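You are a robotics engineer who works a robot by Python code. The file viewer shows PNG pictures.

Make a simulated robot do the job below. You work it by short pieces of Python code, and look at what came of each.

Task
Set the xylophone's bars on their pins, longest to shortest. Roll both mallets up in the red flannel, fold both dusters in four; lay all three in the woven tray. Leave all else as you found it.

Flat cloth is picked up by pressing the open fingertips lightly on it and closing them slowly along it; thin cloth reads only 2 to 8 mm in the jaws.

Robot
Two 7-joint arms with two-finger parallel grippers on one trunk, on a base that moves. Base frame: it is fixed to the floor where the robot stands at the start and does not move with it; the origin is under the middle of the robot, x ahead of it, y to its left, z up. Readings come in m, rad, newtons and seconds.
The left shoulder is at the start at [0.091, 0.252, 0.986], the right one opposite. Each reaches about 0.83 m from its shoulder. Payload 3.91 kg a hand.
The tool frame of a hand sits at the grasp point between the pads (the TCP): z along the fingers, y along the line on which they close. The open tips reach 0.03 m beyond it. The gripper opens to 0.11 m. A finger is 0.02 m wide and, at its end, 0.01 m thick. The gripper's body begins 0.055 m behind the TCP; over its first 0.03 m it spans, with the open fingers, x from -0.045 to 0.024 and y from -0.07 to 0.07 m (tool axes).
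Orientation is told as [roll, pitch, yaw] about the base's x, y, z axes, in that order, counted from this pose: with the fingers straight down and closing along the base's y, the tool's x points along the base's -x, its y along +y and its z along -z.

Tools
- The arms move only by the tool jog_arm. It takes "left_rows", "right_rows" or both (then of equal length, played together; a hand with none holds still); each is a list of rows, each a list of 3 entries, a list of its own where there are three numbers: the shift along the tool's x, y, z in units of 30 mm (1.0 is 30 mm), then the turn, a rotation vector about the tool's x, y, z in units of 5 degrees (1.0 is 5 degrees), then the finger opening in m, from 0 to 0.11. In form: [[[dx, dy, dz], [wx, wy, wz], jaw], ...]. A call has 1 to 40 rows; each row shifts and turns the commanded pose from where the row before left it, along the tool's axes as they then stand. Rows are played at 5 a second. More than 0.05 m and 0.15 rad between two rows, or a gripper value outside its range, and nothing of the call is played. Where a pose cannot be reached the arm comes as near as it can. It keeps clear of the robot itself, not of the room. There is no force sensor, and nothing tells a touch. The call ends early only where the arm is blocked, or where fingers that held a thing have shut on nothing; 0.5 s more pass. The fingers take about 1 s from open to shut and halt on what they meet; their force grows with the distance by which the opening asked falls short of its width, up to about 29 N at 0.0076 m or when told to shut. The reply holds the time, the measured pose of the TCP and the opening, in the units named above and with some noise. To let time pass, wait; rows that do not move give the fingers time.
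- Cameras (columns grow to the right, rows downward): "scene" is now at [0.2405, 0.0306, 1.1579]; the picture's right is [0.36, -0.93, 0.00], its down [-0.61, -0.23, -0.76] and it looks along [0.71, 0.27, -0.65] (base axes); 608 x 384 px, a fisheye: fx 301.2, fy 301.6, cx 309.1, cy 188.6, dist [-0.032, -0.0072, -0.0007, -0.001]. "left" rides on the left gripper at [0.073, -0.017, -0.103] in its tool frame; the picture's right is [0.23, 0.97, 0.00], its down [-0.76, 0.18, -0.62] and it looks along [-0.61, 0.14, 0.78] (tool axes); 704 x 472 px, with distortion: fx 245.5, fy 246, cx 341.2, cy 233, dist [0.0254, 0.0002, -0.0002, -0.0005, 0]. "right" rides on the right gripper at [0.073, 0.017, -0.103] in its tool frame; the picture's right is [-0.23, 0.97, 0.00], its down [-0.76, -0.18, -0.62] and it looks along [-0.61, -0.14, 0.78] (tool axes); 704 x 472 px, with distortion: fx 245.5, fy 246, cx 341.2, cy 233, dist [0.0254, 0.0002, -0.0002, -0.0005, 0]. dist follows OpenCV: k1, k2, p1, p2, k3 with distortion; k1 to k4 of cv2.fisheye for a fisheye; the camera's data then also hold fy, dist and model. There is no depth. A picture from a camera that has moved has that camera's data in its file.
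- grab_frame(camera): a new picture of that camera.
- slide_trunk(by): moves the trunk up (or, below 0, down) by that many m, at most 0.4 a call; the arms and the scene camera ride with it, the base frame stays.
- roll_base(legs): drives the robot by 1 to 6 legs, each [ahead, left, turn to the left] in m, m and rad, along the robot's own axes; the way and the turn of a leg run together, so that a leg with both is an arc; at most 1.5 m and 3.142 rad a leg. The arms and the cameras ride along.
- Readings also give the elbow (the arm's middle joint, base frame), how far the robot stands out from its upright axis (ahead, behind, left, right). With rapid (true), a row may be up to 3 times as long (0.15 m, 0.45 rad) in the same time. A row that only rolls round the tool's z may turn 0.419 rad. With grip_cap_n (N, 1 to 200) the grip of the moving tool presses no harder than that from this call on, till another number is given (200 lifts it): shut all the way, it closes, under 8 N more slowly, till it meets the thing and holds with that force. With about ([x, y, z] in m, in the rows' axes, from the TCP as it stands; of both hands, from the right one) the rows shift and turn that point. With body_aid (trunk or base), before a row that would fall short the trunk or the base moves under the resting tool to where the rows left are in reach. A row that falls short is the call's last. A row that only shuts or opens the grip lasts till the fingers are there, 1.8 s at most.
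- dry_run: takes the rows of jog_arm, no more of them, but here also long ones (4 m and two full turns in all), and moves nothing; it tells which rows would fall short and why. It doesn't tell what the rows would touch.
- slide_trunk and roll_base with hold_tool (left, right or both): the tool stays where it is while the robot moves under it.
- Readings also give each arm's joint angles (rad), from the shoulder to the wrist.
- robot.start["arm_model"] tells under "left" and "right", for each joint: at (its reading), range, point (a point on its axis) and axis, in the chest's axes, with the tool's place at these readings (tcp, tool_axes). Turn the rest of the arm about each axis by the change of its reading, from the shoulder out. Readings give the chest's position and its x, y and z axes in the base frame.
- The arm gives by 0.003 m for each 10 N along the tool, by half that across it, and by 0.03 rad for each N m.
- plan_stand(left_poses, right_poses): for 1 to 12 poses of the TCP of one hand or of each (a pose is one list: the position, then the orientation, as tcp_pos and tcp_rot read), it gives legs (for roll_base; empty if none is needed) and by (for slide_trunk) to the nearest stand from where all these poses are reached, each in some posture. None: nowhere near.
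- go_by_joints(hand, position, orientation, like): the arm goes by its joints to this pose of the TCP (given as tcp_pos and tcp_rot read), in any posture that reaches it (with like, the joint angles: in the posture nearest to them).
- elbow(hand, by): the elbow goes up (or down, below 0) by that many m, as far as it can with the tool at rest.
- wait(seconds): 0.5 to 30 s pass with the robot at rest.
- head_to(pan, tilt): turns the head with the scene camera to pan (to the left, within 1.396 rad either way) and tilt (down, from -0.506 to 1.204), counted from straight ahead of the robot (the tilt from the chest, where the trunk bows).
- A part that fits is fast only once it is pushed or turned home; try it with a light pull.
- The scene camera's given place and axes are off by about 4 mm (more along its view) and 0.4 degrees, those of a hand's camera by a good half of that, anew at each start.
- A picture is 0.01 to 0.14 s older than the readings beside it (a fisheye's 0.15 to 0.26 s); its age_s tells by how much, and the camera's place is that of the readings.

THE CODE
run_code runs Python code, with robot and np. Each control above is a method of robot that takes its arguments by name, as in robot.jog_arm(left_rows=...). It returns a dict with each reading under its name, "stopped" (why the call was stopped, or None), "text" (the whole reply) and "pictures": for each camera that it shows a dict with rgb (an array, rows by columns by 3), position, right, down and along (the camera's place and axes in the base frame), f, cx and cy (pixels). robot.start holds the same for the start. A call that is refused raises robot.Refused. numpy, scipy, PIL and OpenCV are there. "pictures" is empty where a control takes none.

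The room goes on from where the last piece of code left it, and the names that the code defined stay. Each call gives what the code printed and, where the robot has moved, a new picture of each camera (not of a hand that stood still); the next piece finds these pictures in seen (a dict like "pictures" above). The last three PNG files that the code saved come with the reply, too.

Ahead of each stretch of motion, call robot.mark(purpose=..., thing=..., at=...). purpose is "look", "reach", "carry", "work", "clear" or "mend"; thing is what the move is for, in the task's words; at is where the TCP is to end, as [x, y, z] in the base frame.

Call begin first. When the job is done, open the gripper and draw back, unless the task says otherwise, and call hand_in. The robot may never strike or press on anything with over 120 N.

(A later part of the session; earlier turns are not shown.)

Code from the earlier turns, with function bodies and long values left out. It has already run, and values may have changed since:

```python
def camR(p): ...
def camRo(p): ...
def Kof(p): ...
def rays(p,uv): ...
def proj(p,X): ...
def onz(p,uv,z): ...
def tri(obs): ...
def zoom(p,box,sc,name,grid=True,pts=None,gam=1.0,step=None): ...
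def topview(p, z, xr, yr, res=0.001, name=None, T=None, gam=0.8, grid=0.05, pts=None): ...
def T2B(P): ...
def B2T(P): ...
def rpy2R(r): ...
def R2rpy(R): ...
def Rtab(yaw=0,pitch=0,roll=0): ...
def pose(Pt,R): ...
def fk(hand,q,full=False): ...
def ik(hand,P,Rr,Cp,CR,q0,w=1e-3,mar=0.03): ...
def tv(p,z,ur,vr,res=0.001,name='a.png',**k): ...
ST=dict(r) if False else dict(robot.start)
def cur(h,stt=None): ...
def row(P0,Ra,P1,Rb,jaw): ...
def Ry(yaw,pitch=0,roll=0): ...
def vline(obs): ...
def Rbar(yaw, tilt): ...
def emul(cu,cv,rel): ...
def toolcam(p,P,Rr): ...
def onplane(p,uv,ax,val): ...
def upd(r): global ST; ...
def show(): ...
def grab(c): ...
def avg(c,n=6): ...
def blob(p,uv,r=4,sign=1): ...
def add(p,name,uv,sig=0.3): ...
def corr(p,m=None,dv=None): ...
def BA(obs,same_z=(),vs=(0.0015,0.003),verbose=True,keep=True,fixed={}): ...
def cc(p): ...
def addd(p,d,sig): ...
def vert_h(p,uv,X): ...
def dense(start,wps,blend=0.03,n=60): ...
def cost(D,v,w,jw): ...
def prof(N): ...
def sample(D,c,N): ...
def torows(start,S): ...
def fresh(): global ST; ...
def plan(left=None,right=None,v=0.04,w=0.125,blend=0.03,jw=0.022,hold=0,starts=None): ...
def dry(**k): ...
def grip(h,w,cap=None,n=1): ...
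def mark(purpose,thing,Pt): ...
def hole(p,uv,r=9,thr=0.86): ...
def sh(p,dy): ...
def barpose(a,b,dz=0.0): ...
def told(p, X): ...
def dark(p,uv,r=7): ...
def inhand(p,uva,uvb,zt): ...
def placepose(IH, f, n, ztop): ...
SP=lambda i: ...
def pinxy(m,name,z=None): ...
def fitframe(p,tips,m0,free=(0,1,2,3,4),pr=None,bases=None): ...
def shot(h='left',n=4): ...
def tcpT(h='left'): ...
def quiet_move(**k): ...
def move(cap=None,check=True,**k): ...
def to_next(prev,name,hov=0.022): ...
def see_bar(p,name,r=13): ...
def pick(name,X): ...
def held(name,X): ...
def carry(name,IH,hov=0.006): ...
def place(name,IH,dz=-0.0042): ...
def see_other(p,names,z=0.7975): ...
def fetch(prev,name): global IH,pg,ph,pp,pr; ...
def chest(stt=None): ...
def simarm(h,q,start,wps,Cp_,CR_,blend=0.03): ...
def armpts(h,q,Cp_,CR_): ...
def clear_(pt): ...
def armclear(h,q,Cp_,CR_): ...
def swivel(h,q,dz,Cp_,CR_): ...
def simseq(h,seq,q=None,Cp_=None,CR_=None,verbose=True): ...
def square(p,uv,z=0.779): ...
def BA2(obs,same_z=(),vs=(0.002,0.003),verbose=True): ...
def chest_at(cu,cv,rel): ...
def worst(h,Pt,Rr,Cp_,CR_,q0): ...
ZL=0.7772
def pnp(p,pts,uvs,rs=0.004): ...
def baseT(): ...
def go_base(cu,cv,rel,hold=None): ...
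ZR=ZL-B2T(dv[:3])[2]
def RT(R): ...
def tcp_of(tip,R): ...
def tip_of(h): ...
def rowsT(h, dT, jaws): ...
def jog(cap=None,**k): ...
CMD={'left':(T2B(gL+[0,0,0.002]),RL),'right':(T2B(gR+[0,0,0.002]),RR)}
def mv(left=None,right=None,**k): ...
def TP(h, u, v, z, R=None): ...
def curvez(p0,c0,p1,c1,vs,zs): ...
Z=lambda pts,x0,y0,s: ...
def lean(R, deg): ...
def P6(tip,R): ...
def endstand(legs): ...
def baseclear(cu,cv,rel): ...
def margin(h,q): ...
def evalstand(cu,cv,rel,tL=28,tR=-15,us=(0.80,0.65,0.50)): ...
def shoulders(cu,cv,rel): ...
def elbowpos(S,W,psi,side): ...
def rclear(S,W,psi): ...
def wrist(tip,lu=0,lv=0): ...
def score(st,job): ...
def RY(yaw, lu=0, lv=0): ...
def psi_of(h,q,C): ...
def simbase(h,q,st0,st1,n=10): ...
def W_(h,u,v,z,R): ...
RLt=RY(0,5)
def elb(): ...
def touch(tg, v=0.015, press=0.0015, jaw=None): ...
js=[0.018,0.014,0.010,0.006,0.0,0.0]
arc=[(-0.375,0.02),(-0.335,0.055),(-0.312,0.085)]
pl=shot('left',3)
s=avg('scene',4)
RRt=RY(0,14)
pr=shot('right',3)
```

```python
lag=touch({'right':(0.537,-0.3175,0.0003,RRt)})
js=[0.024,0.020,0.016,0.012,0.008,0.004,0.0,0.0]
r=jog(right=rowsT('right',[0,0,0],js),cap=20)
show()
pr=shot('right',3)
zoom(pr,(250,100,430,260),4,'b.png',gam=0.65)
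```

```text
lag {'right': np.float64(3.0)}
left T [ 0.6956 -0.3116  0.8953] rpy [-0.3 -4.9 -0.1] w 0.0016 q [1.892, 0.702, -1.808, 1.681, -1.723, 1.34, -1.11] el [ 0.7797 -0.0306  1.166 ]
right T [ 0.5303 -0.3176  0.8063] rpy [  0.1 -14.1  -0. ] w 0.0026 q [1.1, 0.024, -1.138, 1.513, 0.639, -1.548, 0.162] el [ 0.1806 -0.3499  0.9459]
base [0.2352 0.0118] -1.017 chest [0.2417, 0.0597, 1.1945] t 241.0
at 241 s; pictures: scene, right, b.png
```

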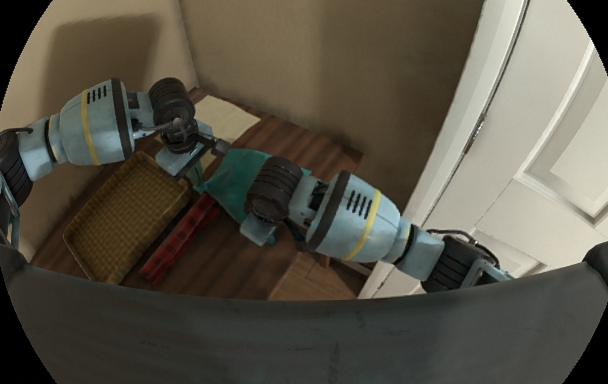

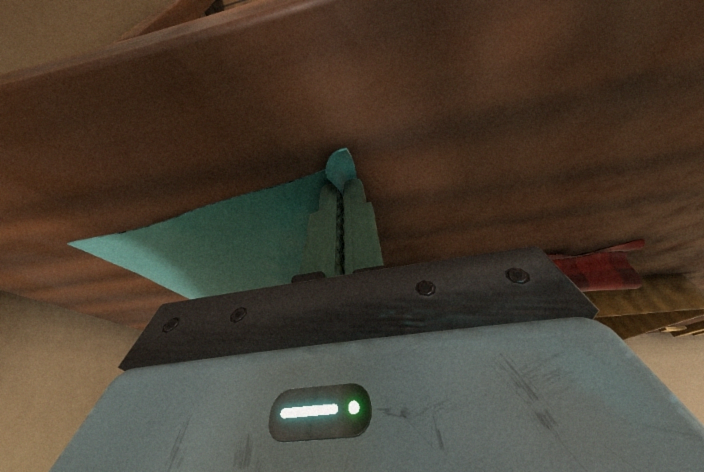

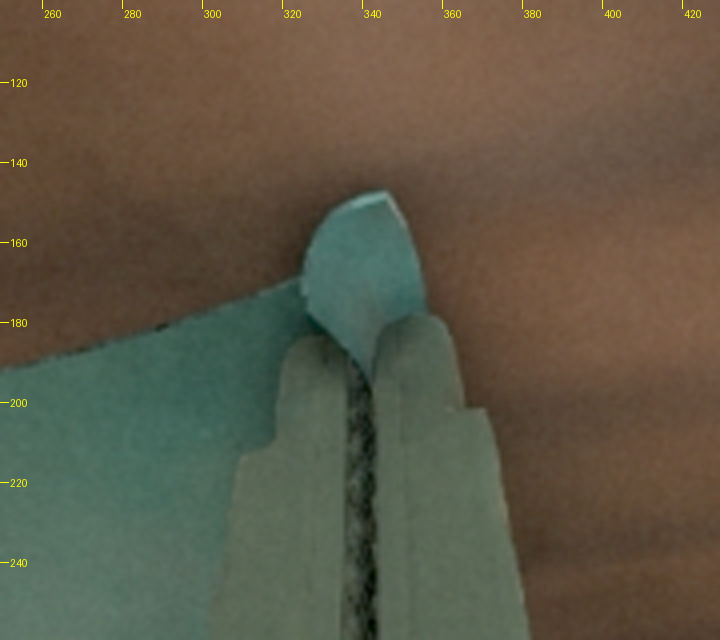

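```python
RRt=RY(10,14); RLt=RY(10,5,5)
mark('work','duster',TP('right',0.538,-0.392,0.085,RRt))
mv(left=[(TP('left',0.712,-0.325,0.088,RY(4,5,2)),RY(4,5,2),0),(TP('left',0.728,-0.355,0.088,RLt),RLt,0)],right=[(TP('right',0.530,-0.335,0.055,RY(4,14)),RY(4,14),0),(TP('right',0.538,-0.392,0.083,RRt),RRt,0)],v=0.02,blend=0.02)
show(); elb()
pl=shot('left',3); pr=shot('right',3); s=avg('scene',4)
_=tv(corr(pl),ZL,(0.58,0.82),(-0.60,-0.28),0.0004,'a.png',gam=0.7)
_=tv(corr(pr),ZR+0.002,(0.43,0.70),(-0.60,-0.28),0.0004,'b.png',gam=0.7)
zoom(s,(180,100,340,250),6,'c.png',gam=0.75)
```

```text
left T [ 0.7241 -0.3525  0.8985] rpy [-5.9 -3.9 10.1] w 0.0016 q [1.89, 0.658, -1.789, 1.522, -1.716, 1.26, -1.045] el [ 0.7734 -0.0445  1.1652]
right T [ 0.5305 -0.3922  0.8862] rpy [ -2.5 -14.1  10. ] w 0.0022 q [1.278, 0.08, -1.031, 1.499, 0.808, -1.644, -0.091] el [ 0.1845 -0.3951  0.9921]
base [0.2352 0.0118] -1.017 chest [0.2421, 0.0589, 1.1936] t 243.0
psi 46 clear 0.075
at 243 s; pictures: scene, right, left, a.png, b.png, c.png
```

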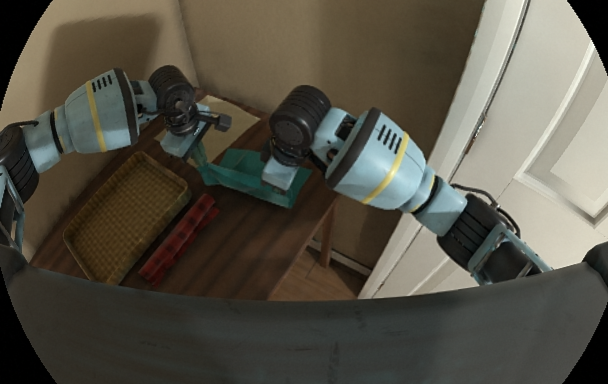

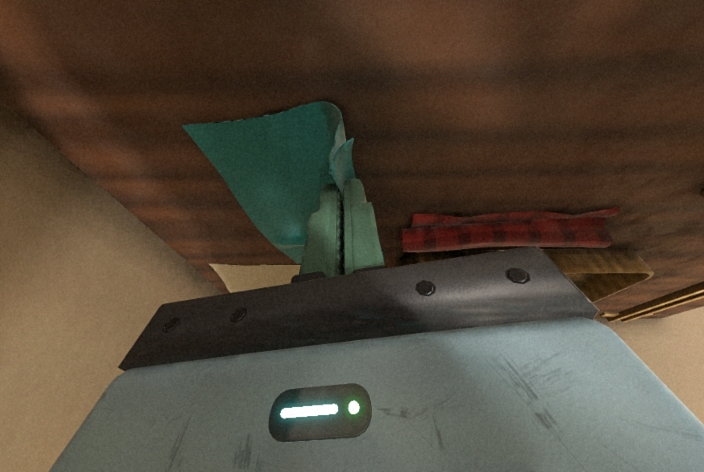

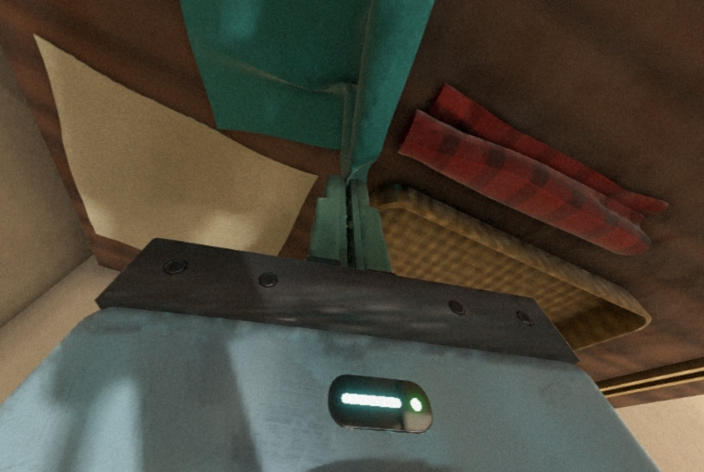

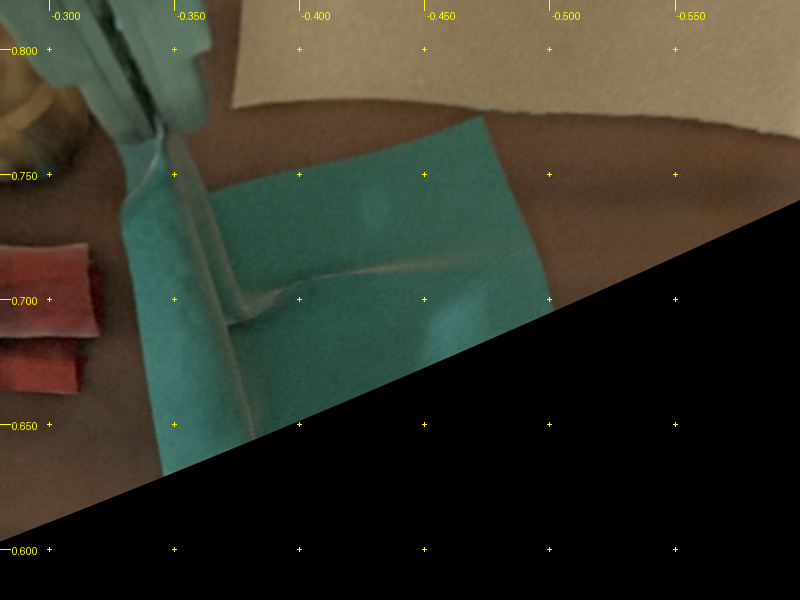

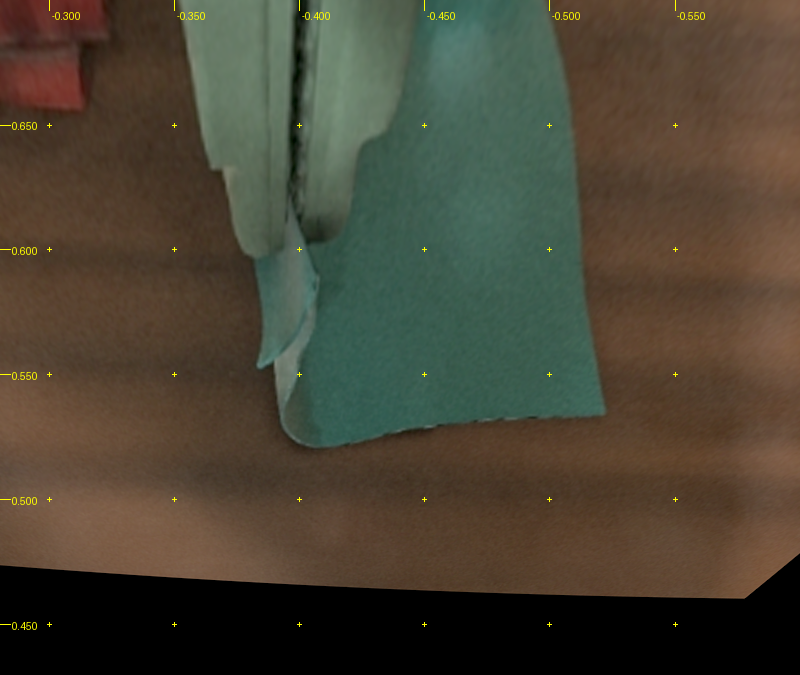

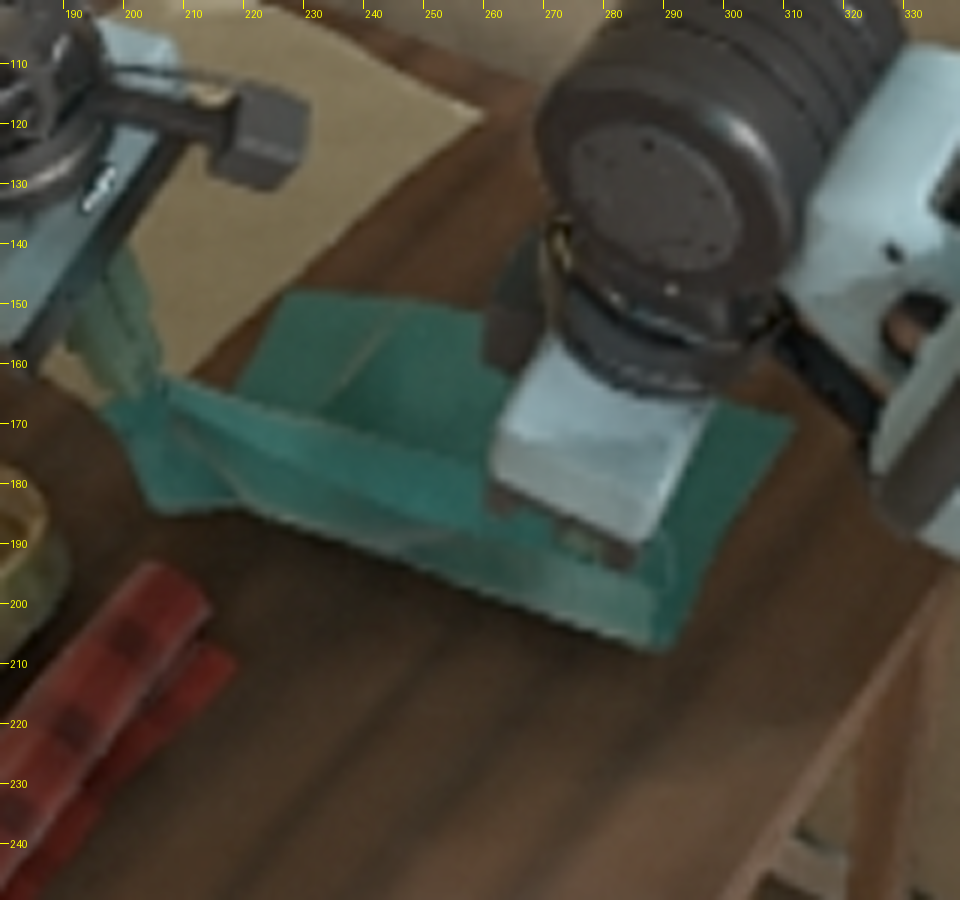

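```python
RRt=RY(0,18); RLt=RY(0,5,8)
sq=[(-0.435,0.195),(-0.40,0.15),(-0.345,0.095),(-0.40,0.075),(-0.44,0.025)]
q=simseq('right',[W_('right',0.508,v,z,RRt) for v,z in sq]); print(psi_of('right',q,chest()))
q=simseq('left',[W_('left',0.703,v,z,RLt) for v,z in sq])
_=dry(left=[(TP('left',0.703,v,z+0.003,RLt),RLt,0) for v,z in sq],right=[(TP('right',0.508,v,z,RRt),RRt,0) for v,z in sq])
```

```text
r [ 0.499 -0.435  0.997] q [ 1.39  0.16 -0.84  1.64  0.93 -1.83  0.06] el [ 0.17 -0.43  1.03] clear 0.040 err 0.000
r [ 0.499 -0.4    0.952] q [ 1.29  0.15 -0.91  1.71  0.86 -1.78  0.11] el [ 0.16 -0.41  1.  ] clear 0.040 err 0.000
r [ 0.499 -0.345  0.897] q [ 1.16  0.14 -1.01  1.78  0.74 -1.71  0.19] el [ 0.16 -0.38  0.96] clear 0.059 err 0.000
r [ 0.499 -0.4    0.877] q [ 1.18  0.18 -0.98  1.65  0.78 -1.62  0.06] el [ 0.14 -0.4   0.97] clear 0.073 err 0.000
r [ 0.499 -0.44   0.827] q [ 1.16  0.2  -0.98  1.47  0.78 -1.47 -0.08] el [ 0.14 -0.4   0.97] clear 0.051 err 0.000
45.35598774650211
l [ 0.7   -0.431  1.005] q [ 2.03  0.46 -1.7   1.29 -1.6   1.4  -1.27] el [ 0.74 -0.1   1.21] clear 0.188 err 0.000
l [ 0.7   -0.396  0.96 ] q [ 1.98  0.56 -1.74  1.46 -1.66  1.32 -1.19] el [ 0.76 -0.07  1.19] clear 0.188 err 0.000
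l [ 0.7   -0.341  0.905] q [ 1.91  0.7  -1.8   1.67 -1.77  1.24 -1.1 ] el [ 0.78 -0.03  1.17] clear 0.223 err 0.000
l [ 0.7   -0.396  0.885] q [ 1.86  0.53 -1.79  1.4  -1.74  1.2  -1.19] el [ 0.75 -0.08  1.15] clear 0.223 err 0.000
l [ 0.7   -0.436  0.835] q [ 1.76  0.37 -1.79  1.11 -1.73  1.13 -1.3 ] el [ 0.72 -0.12  1.12] clear 0.183 err 0.000
11 rows: every row is in reach
at 243 s; pictures: scene
```

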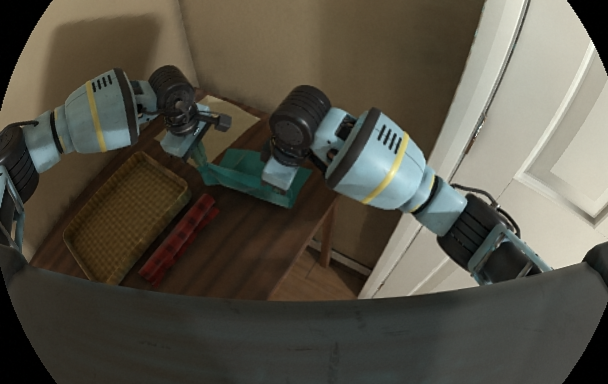

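```python
RRt=RY(0,18,8); RLt=RY(0,5,8)
mark('mend','duster',TP('right',0.508,-0.425,0.195,RRt))
mv(left=[(TP('left',0.706,-0.422,0.198,RLt),RLt,0)],right=[(TP('right',0.508,-0.425,0.195,RRt),RRt,0)],v=0.022)
show(); elb()
s=avg('scene',4); zoom(s,(160,80,340,250),5,'c.png',gam=0.75)
pl=shot('left',3); pr=shot('right',3)
_=tv(corr(pl),ZL,(0.58,0.82),(-0.60,-0.28),0.0004,'a.png',gam=0.7)
_=tv(corr(pr),ZR+0.002,(0.43,0.70),(-0.60,-0.28),0.0004,'b.png',gam=0.7)
```

```text
left T [ 0.7016 -0.4184  1.0084] rpy [-8.1 -4.9  0.9] w 0.0016 q [2.028, 0.501, -1.688, 1.354, -1.606, 1.407, -1.25] el [ 0.7468 -0.0896  1.2112]
right T [ 0.499  -0.4211  0.9984] rpy [ -8.5 -18.    2.4] w 0.0022 q [1.429, 0.188, -0.974, 1.737, 0.873, -1.796, 0.147] el [ 0.1666 -0.4357  1.04  ]
base [0.2352 0.0118] -1.017 chest [0.2418, 0.0594, 1.1949] t 245.1
psi 51 clear 0.035
at 245 s; pictures: scene, right, left, c.png, a.png, b.png
```

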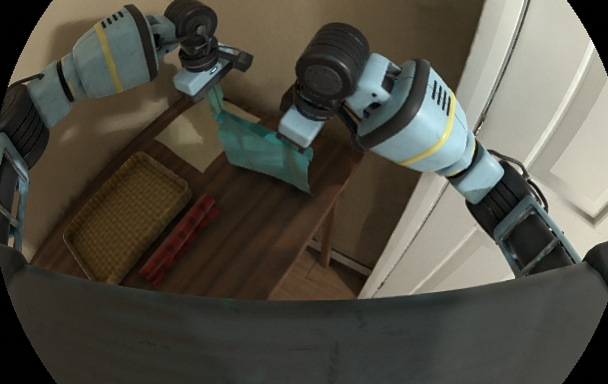

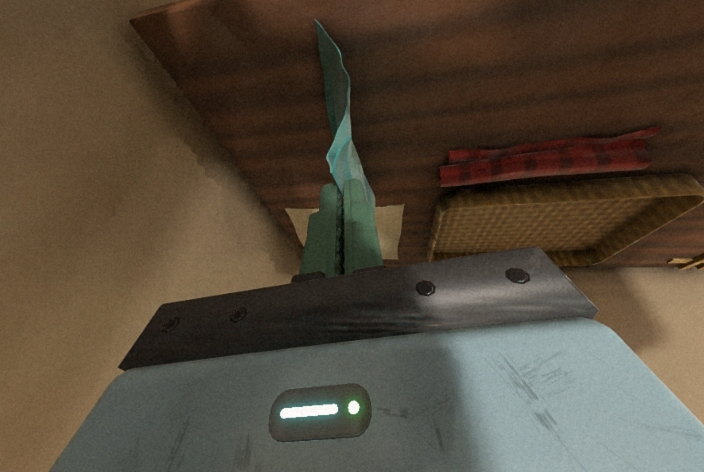

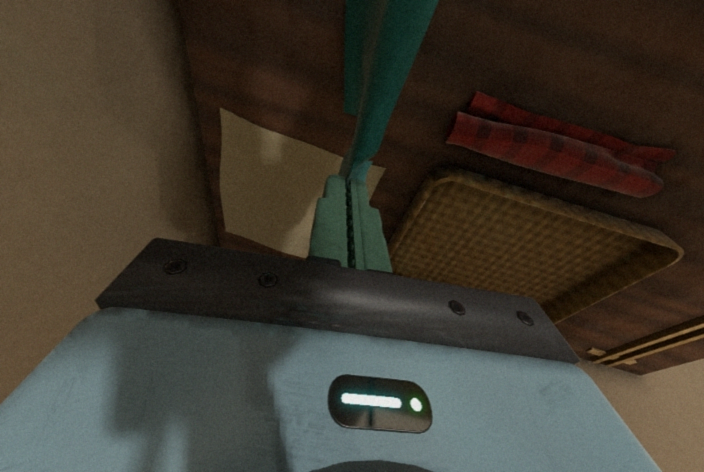

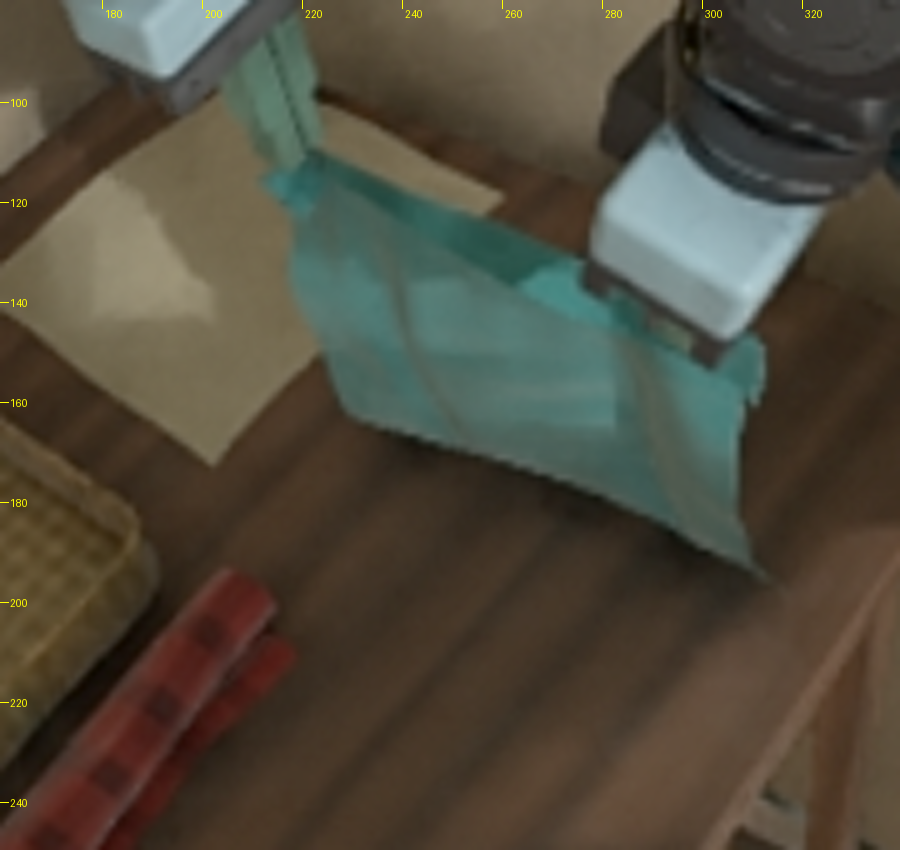

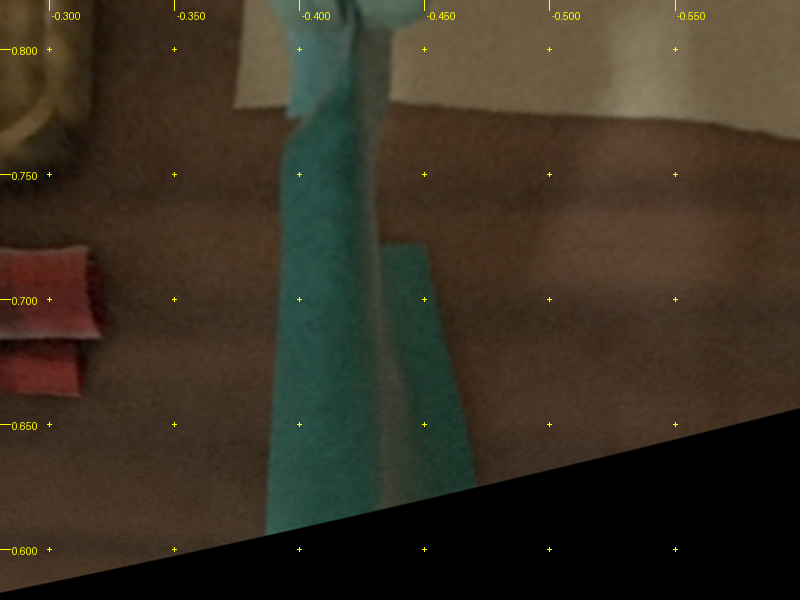

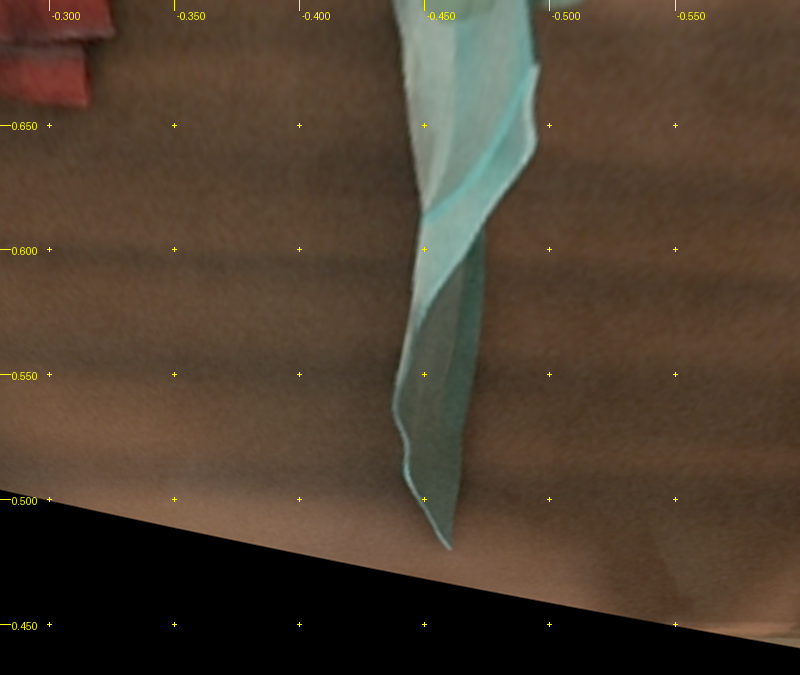

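```python
mark('work','duster',TP('right',0.508,-0.385,0.07,RRt))
sq=[(-0.385,0.15),(-0.345,0.10),(-0.352,0.083),(-0.388,0.07)]
mv(left=[(TP('left',0.706,v,z+0.003,RLt),RLt,0) for v,z in sq],right=[(TP('right',0.508,v-0.002,z-0.003,RRt),RRt,0) for v,z in sq],v=0.02,blend=0.012)
show(); elb()
s=avg('scene',4); zoom(s,(180,100,340,250),5,'c.png',gam=0.75)
pl=shot('left',3); pr=shot('right',3)
_=tv(corr(pl),ZL,(0.58,0.82),(-0.56,-0.28),0.0004,'a.png',gam=0.7)
_=tv(corr(pr),ZR+0.002,(0.43,0.70),(-0.56,-0.28),0.0004,'b.png',gam=0.7)
```

```text
left T [ 0.7026 -0.3842  0.8832] rpy [-8.  -4.9  0.9] w 0.0016 q [1.848, 0.567, -1.78, 1.45, -1.759, 1.204, -1.169] el [ 0.7583 -0.0692  1.1532]
right T [ 0.4994 -0.3858  0.8697] rpy [ -8.5 -18.    2.6] w 0.0022 q [1.222, 0.206, -1.133, 1.716, 0.677, -1.578, 0.169] el [ 0.1422 -0.4032  0.978 ]
base [0.2352 0.0118] -1.017 chest [0.242, 0.0593, 1.1948] t 247.9
psi 51 clear 0.066
at 248 s; pictures: scene, right, left, c.png, a.png, b.png
```

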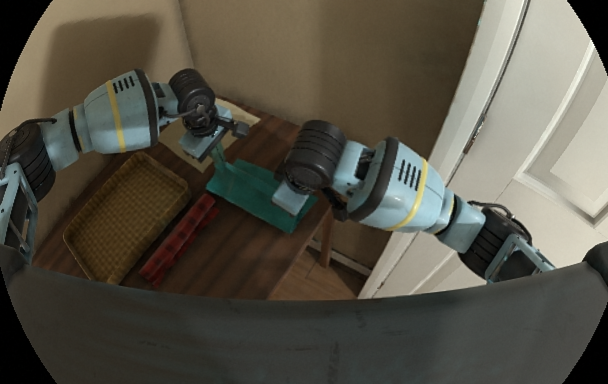

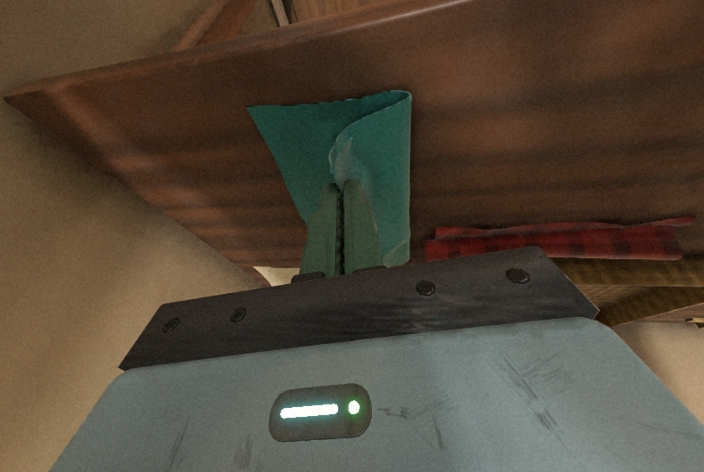

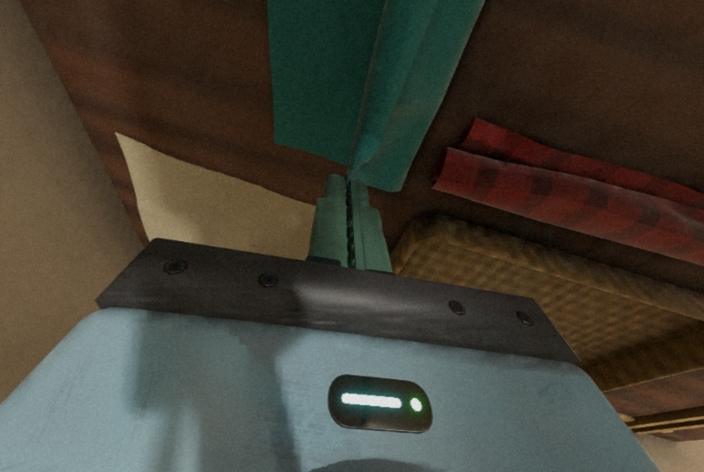

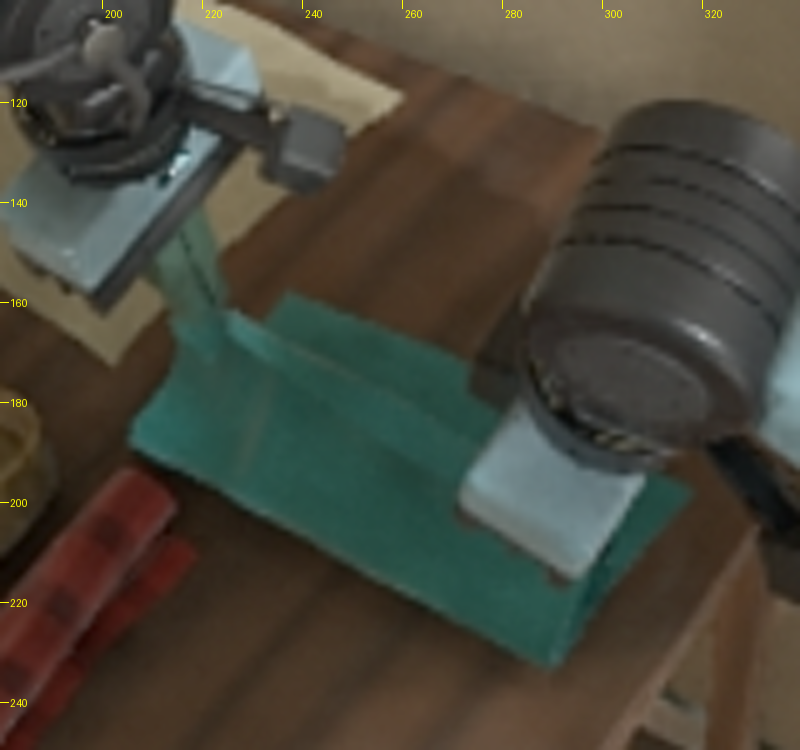

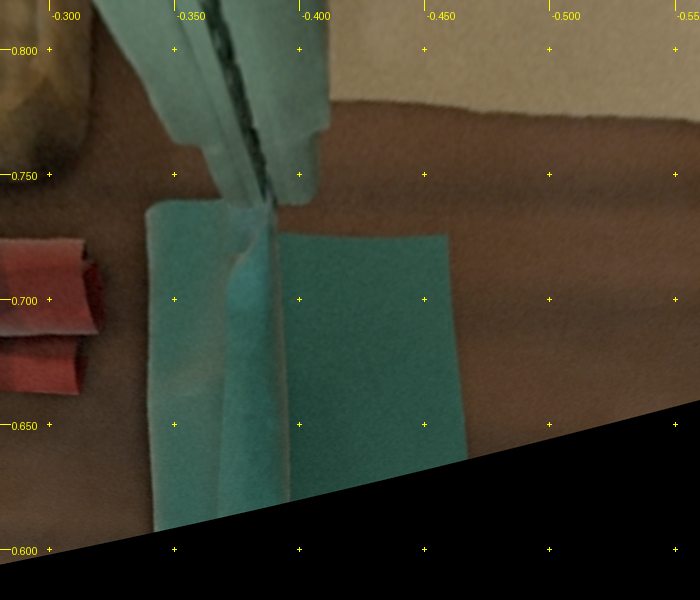

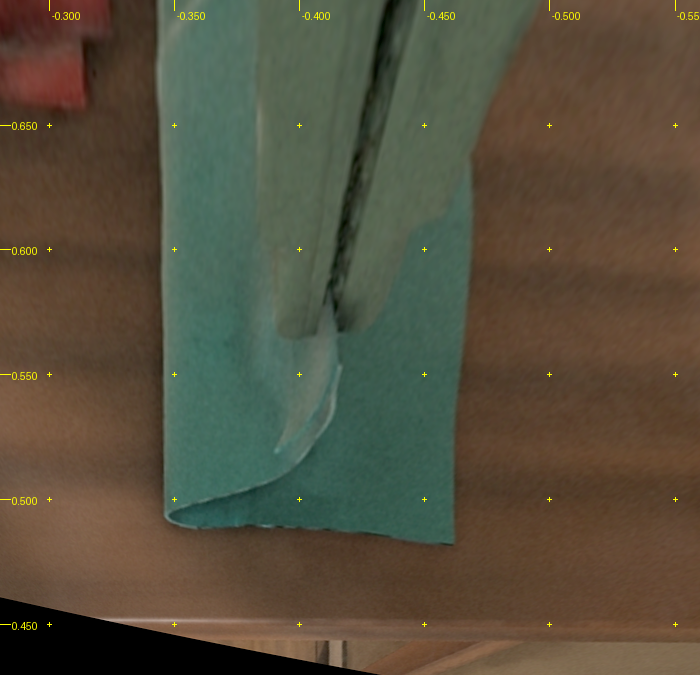

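```python
RRt=RY(0,18,0); RLt=RY(0,5,0)
mark('work','duster',TP('right',0.508,-0.425,0.009,RRt))
mv(left=[(TP('left',0.705,-0.425,0.04,RY(0,5,4)),RY(0,5,4),0),(TP('left',0.704,-0.435,0.006,RLt),RLt,0)],right=[(TP('right',0.507,-0.417,0.038,RY(0,18,4)),RY(0,18,4),0),(TP('right',0.506,-0.426,0.010,RRt),RRt,0)],v=0.018,blend=0.015)
show(); elb()
mark('clear','duster',TP('right',0.506,-0.416,0.009,RRt))
mv(left=[(TP('left',0.704,-0.426,0.006,RLt),RLt,0.034)],right=[(TP('right',0.506,-0.416,0.010,RRt),RRt,0.038)],jw=0.012,hold=1)
s=avg('scene',4); zoom(s,(180,120,340,250),6,'c.png',gam=0.75)
pl=shot('left',3); pr=shot('right',3)
zoom(pl,(240,0,480,260),3.5,'a.png',gam=0.65); zoom(pr,(240,100,480,280),3.5,'b.png',gam=0.65)
```

```text
left T [ 0.7    -0.4358  0.8172] rpy [-0.1 -5.  -0.1] w 0.0016 q [1.719, 0.248, -1.777, 0.885, -1.669, 1.241, -1.431] el [ 0.6861 -0.1442  1.109 ]
right T [ 0.4966 -0.4263  0.8127] rpy [ -0.1 -18.    0.1] w 0.0022 q [1.176, 0.225, -1.073, 1.482, 0.801, -1.405, -0.021] el [ 0.132  -0.3988  0.9691]
base [0.2352 0.0118] -1.017 chest [0.2416, 0.0595, 1.1949] t 249.8
psi 50 clear 0.057
at 252 s; pictures: scene, right, left, c.png, a.png, b.png
```

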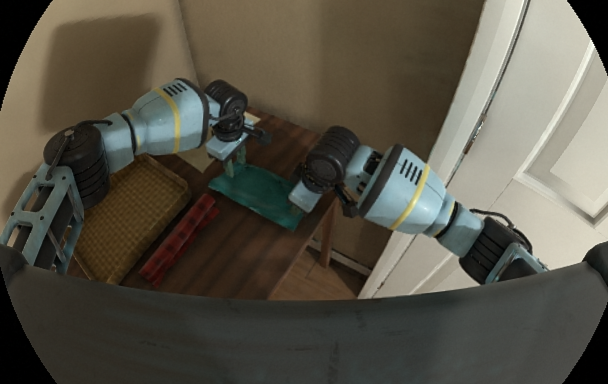

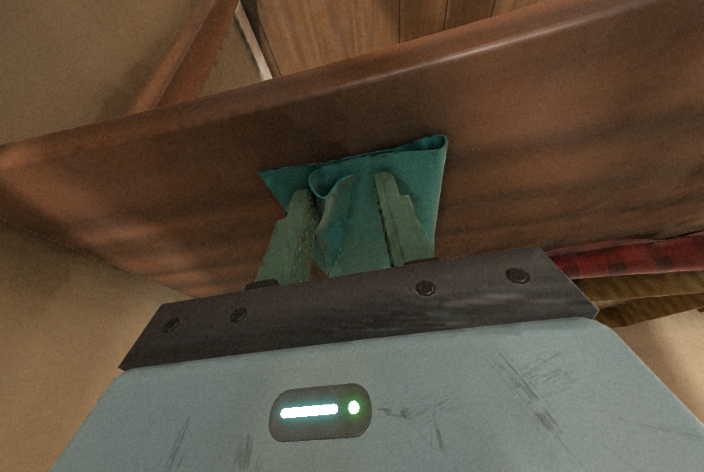

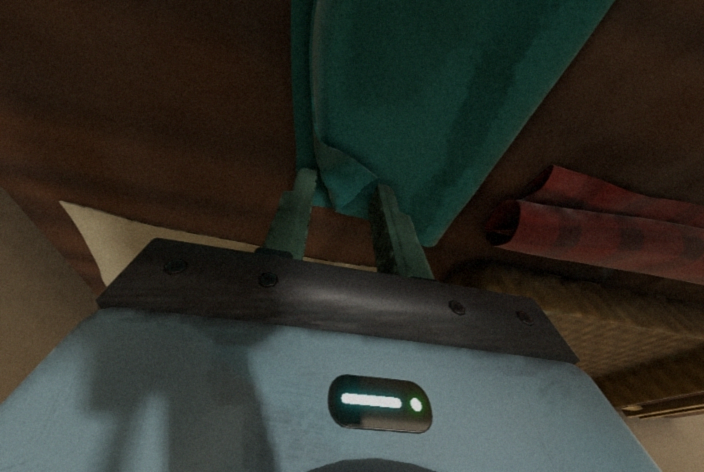

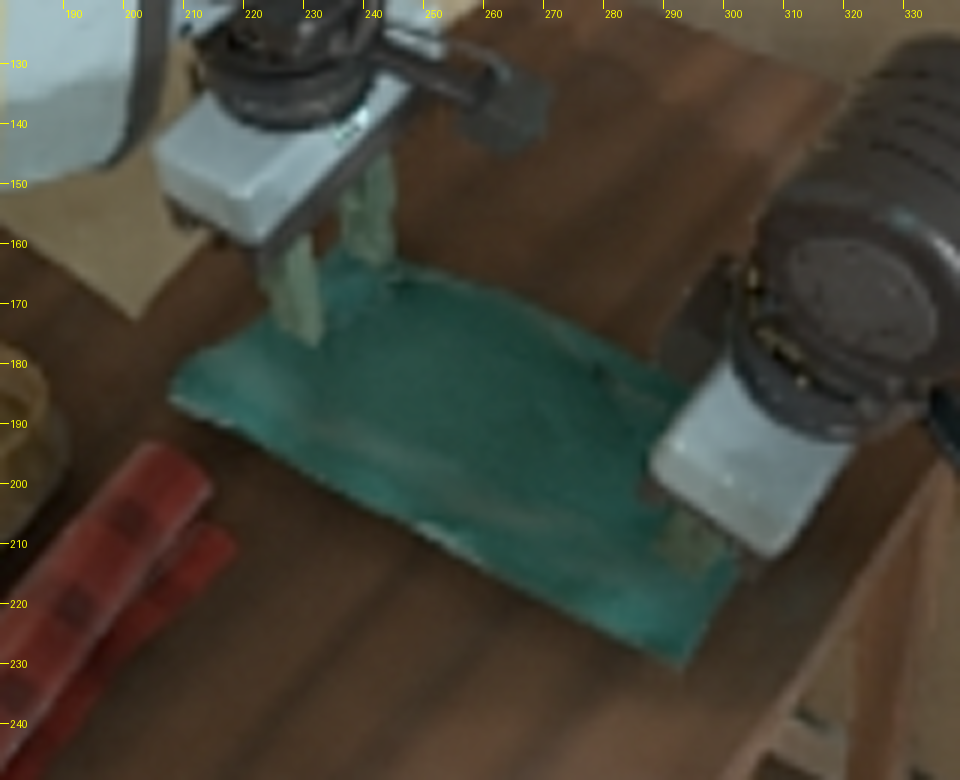

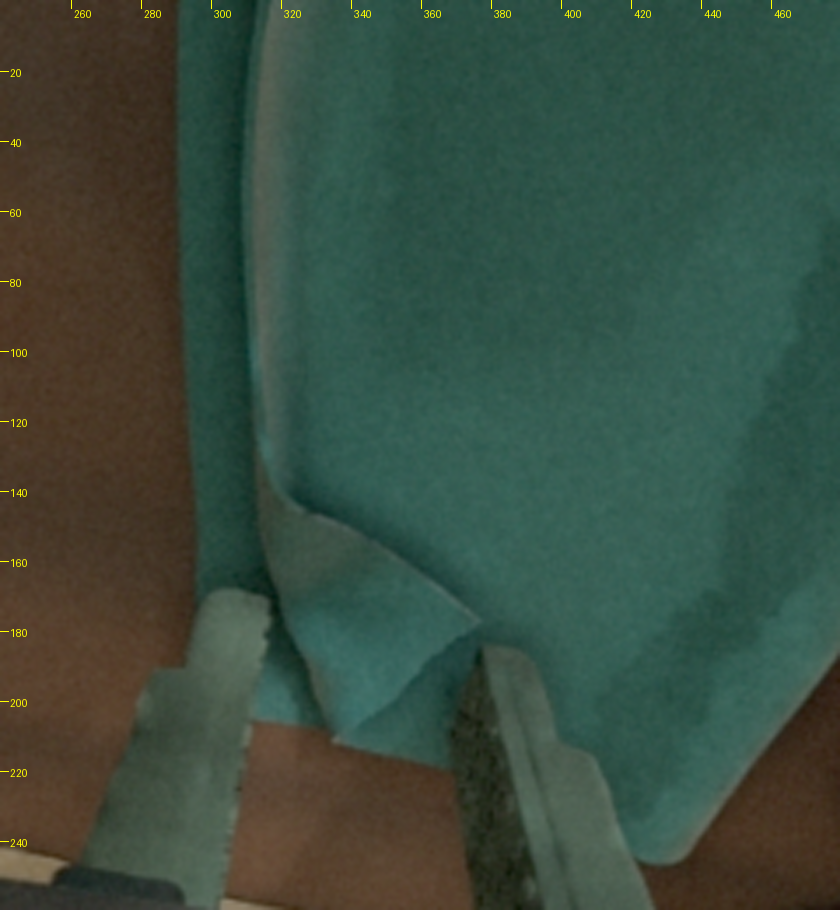

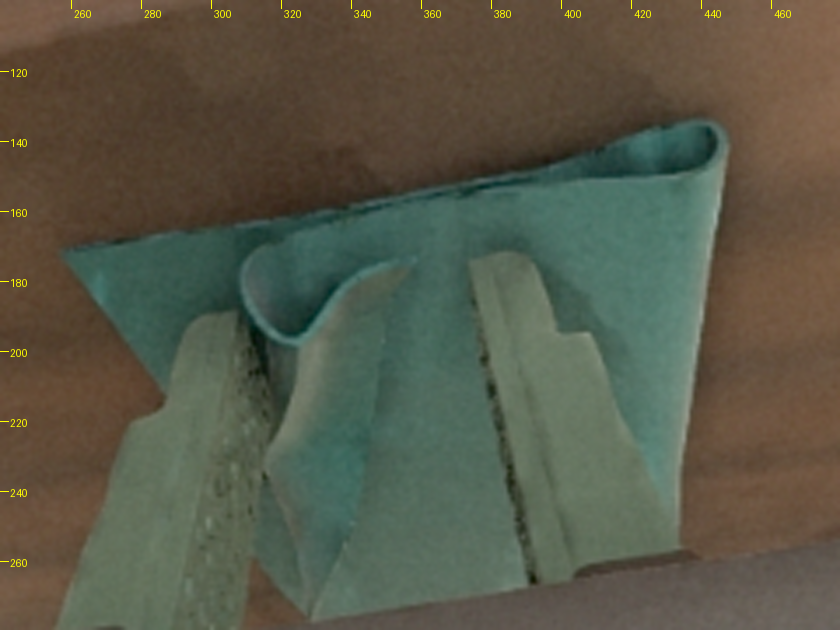

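```python
mark('work','duster',TP('right',0.503,-0.445,0.006,RRt))
mv(left=[(TP('left',0.700,-0.424,0.0015,RLt),RLt,0.034),(TP('left',0.703,-0.452,0.0015,RLt),RLt,0.034)],right=[(TP('right',0.503,-0.416,0.006,RRt),RRt,0.038),(TP('right',0.502,-0.448,0.006,RRt),RRt,0.038)],v=0.009,blend=0.002)
show(); elb(); print({h:round((cur(h)[0][2]-CMD[h][0][2])*1000,1) for h in CMD})
pl=shot('left',3); pr=shot('right',3)
zoom(pl,(270,40,510,280),3.5,'a.png',gam=0.65); zoom(pr,(270,100,510,280),3.5,'b.png',gam=0.65)
```

```text
left T [ 0.6989 -0.4516  0.8116] rpy [ 0.  -5.  -0.1] w 0.0342 q [1.698, 0.164, -1.765, 0.728, -1.653, 1.243, -1.506] el [ 0.6632 -0.16    1.1011]
right T [ 0.4932 -0.4478  0.8089] rpy [ -0.  -18.    0.2] w 0.0381 q [1.187, 0.237, -1.056, 1.431, 0.826, -1.382, -0.079] el [ 0.1297 -0.4033  0.9718]
base [0.2352 0.0118] -1.017 chest [0.242, 0.0594, 1.1948] t 253.8
psi 50 clear 0.043
{'left': np.float64(0.1), 'right': np.float64(0.5)}
at 254 s; pictures: scene, right, left, a.png, b.png
```

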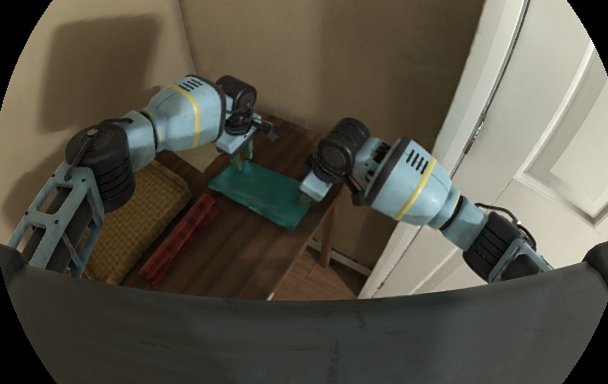

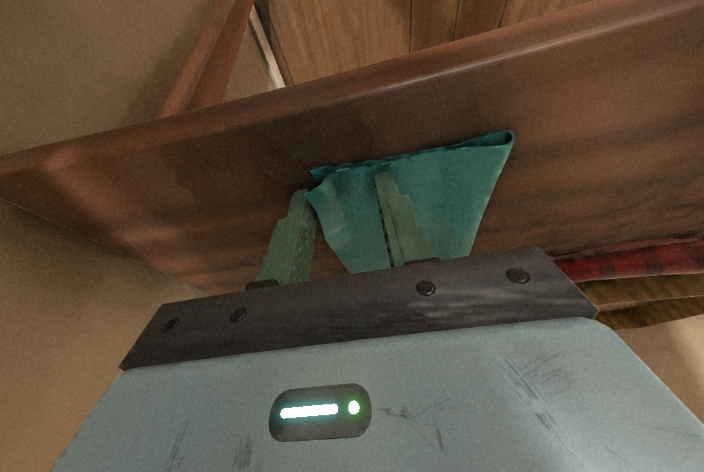

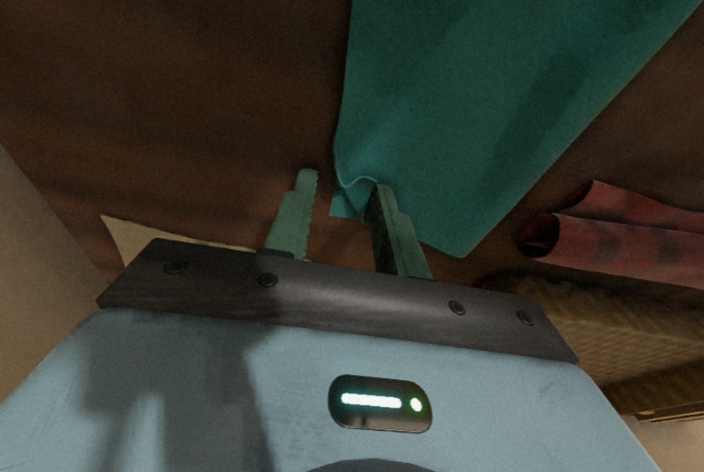

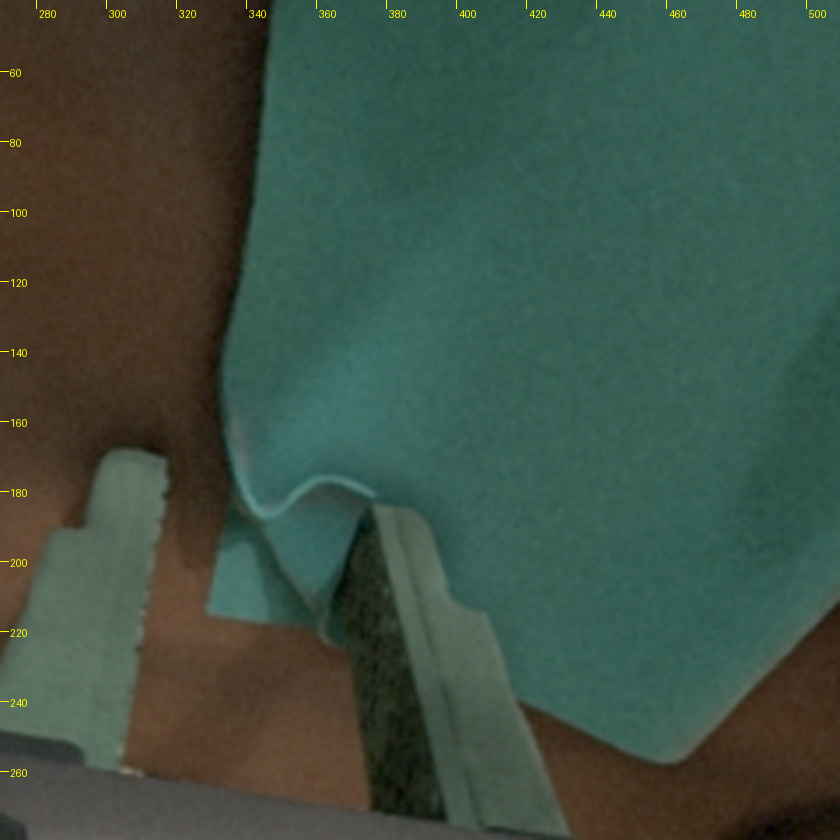

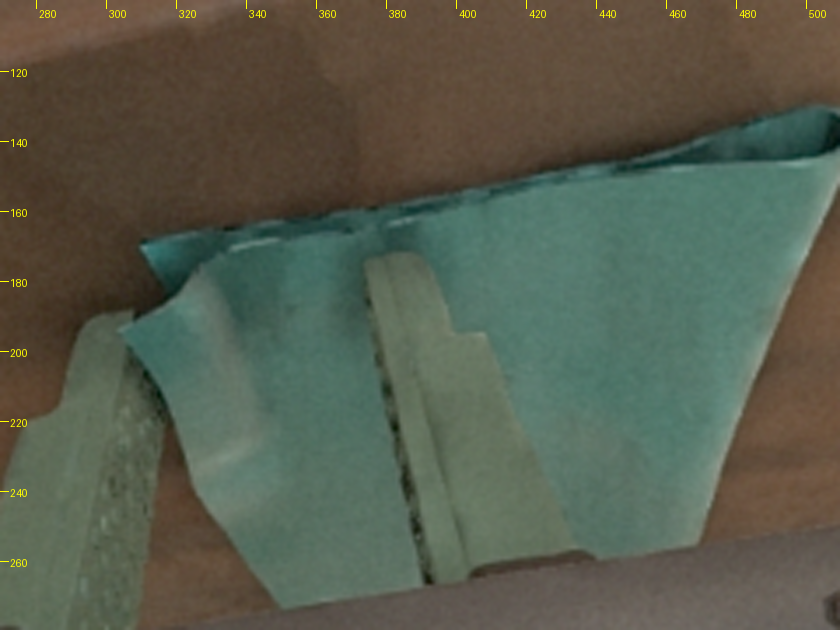

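```python
R8=RY(0,5,8)
mark('work','duster',TP('left',0.703,-0.482,0.005,R8))
mv(left=[(TP('left',0.702,-0.468,0.0035,RY(0,5,4)),RY(0,5,4),0.034),(TP('left',0.702,-0.484,0.0055,R8),R8,0.034)],v=0.009,blend=0.003)
pl=shot('left',3); zoom(pl,(290,40,530,280),3.5,'c.png',gam=0.65)
mark('clear','duster',TP('left',0.70,-0.46,0.06,R8))
mv(left=[(TP('left',0.702,-0.484,0.035,R8),R8,0.034),(TP('left',0.705,-0.44,0.075,RY(0,5,10)),RY(0,5,10),0.03)],right=[(TP('right',0.502,-0.446,0.035,RRt),RRt,0.038),(TP('right',0.503,-0.41,0.05,RY(-25,12,3)),RY(-25,12,3),0.032)],v=0.025,blend=0.012)
show(); elb()
pl=shot('left',3); pr=shot('right',3)
_=tv(corr(pl),ZL,(0.58,0.80),(-0.52,-0.30),0.0003,'a.png',gam=0.7)
_=tv(corr(pr),ZR+0.003,(0.44,0.66),(-0.52,-0.30),0.0003,'b.png',gam=0.7)
```

```text
left T [ 0.7013 -0.4342  0.8847] rpy [-10.2  -5.    1. ] w 0.031 q [1.829, 0.435, -1.751, 1.236, -1.737, 1.178, -1.253] el [ 0.7329 -0.1052  1.1468]
right T [ 0.4964 -0.4083  0.8534] rpy [  2.3 -12.1 -25.1] w 0.0323 q [1.197, 0.152, -1.03, 1.552, 0.73, -1.648, 0.476] el [ 0.1556 -0.3936  0.9729]
base [0.2352 0.0118] -1.017 chest [0.2419, 0.0595, 1.195] t 257.1
psi 46 clear 0.076
at 257 s; pictures: scene, right, left, c.png, a.png, b.png
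```

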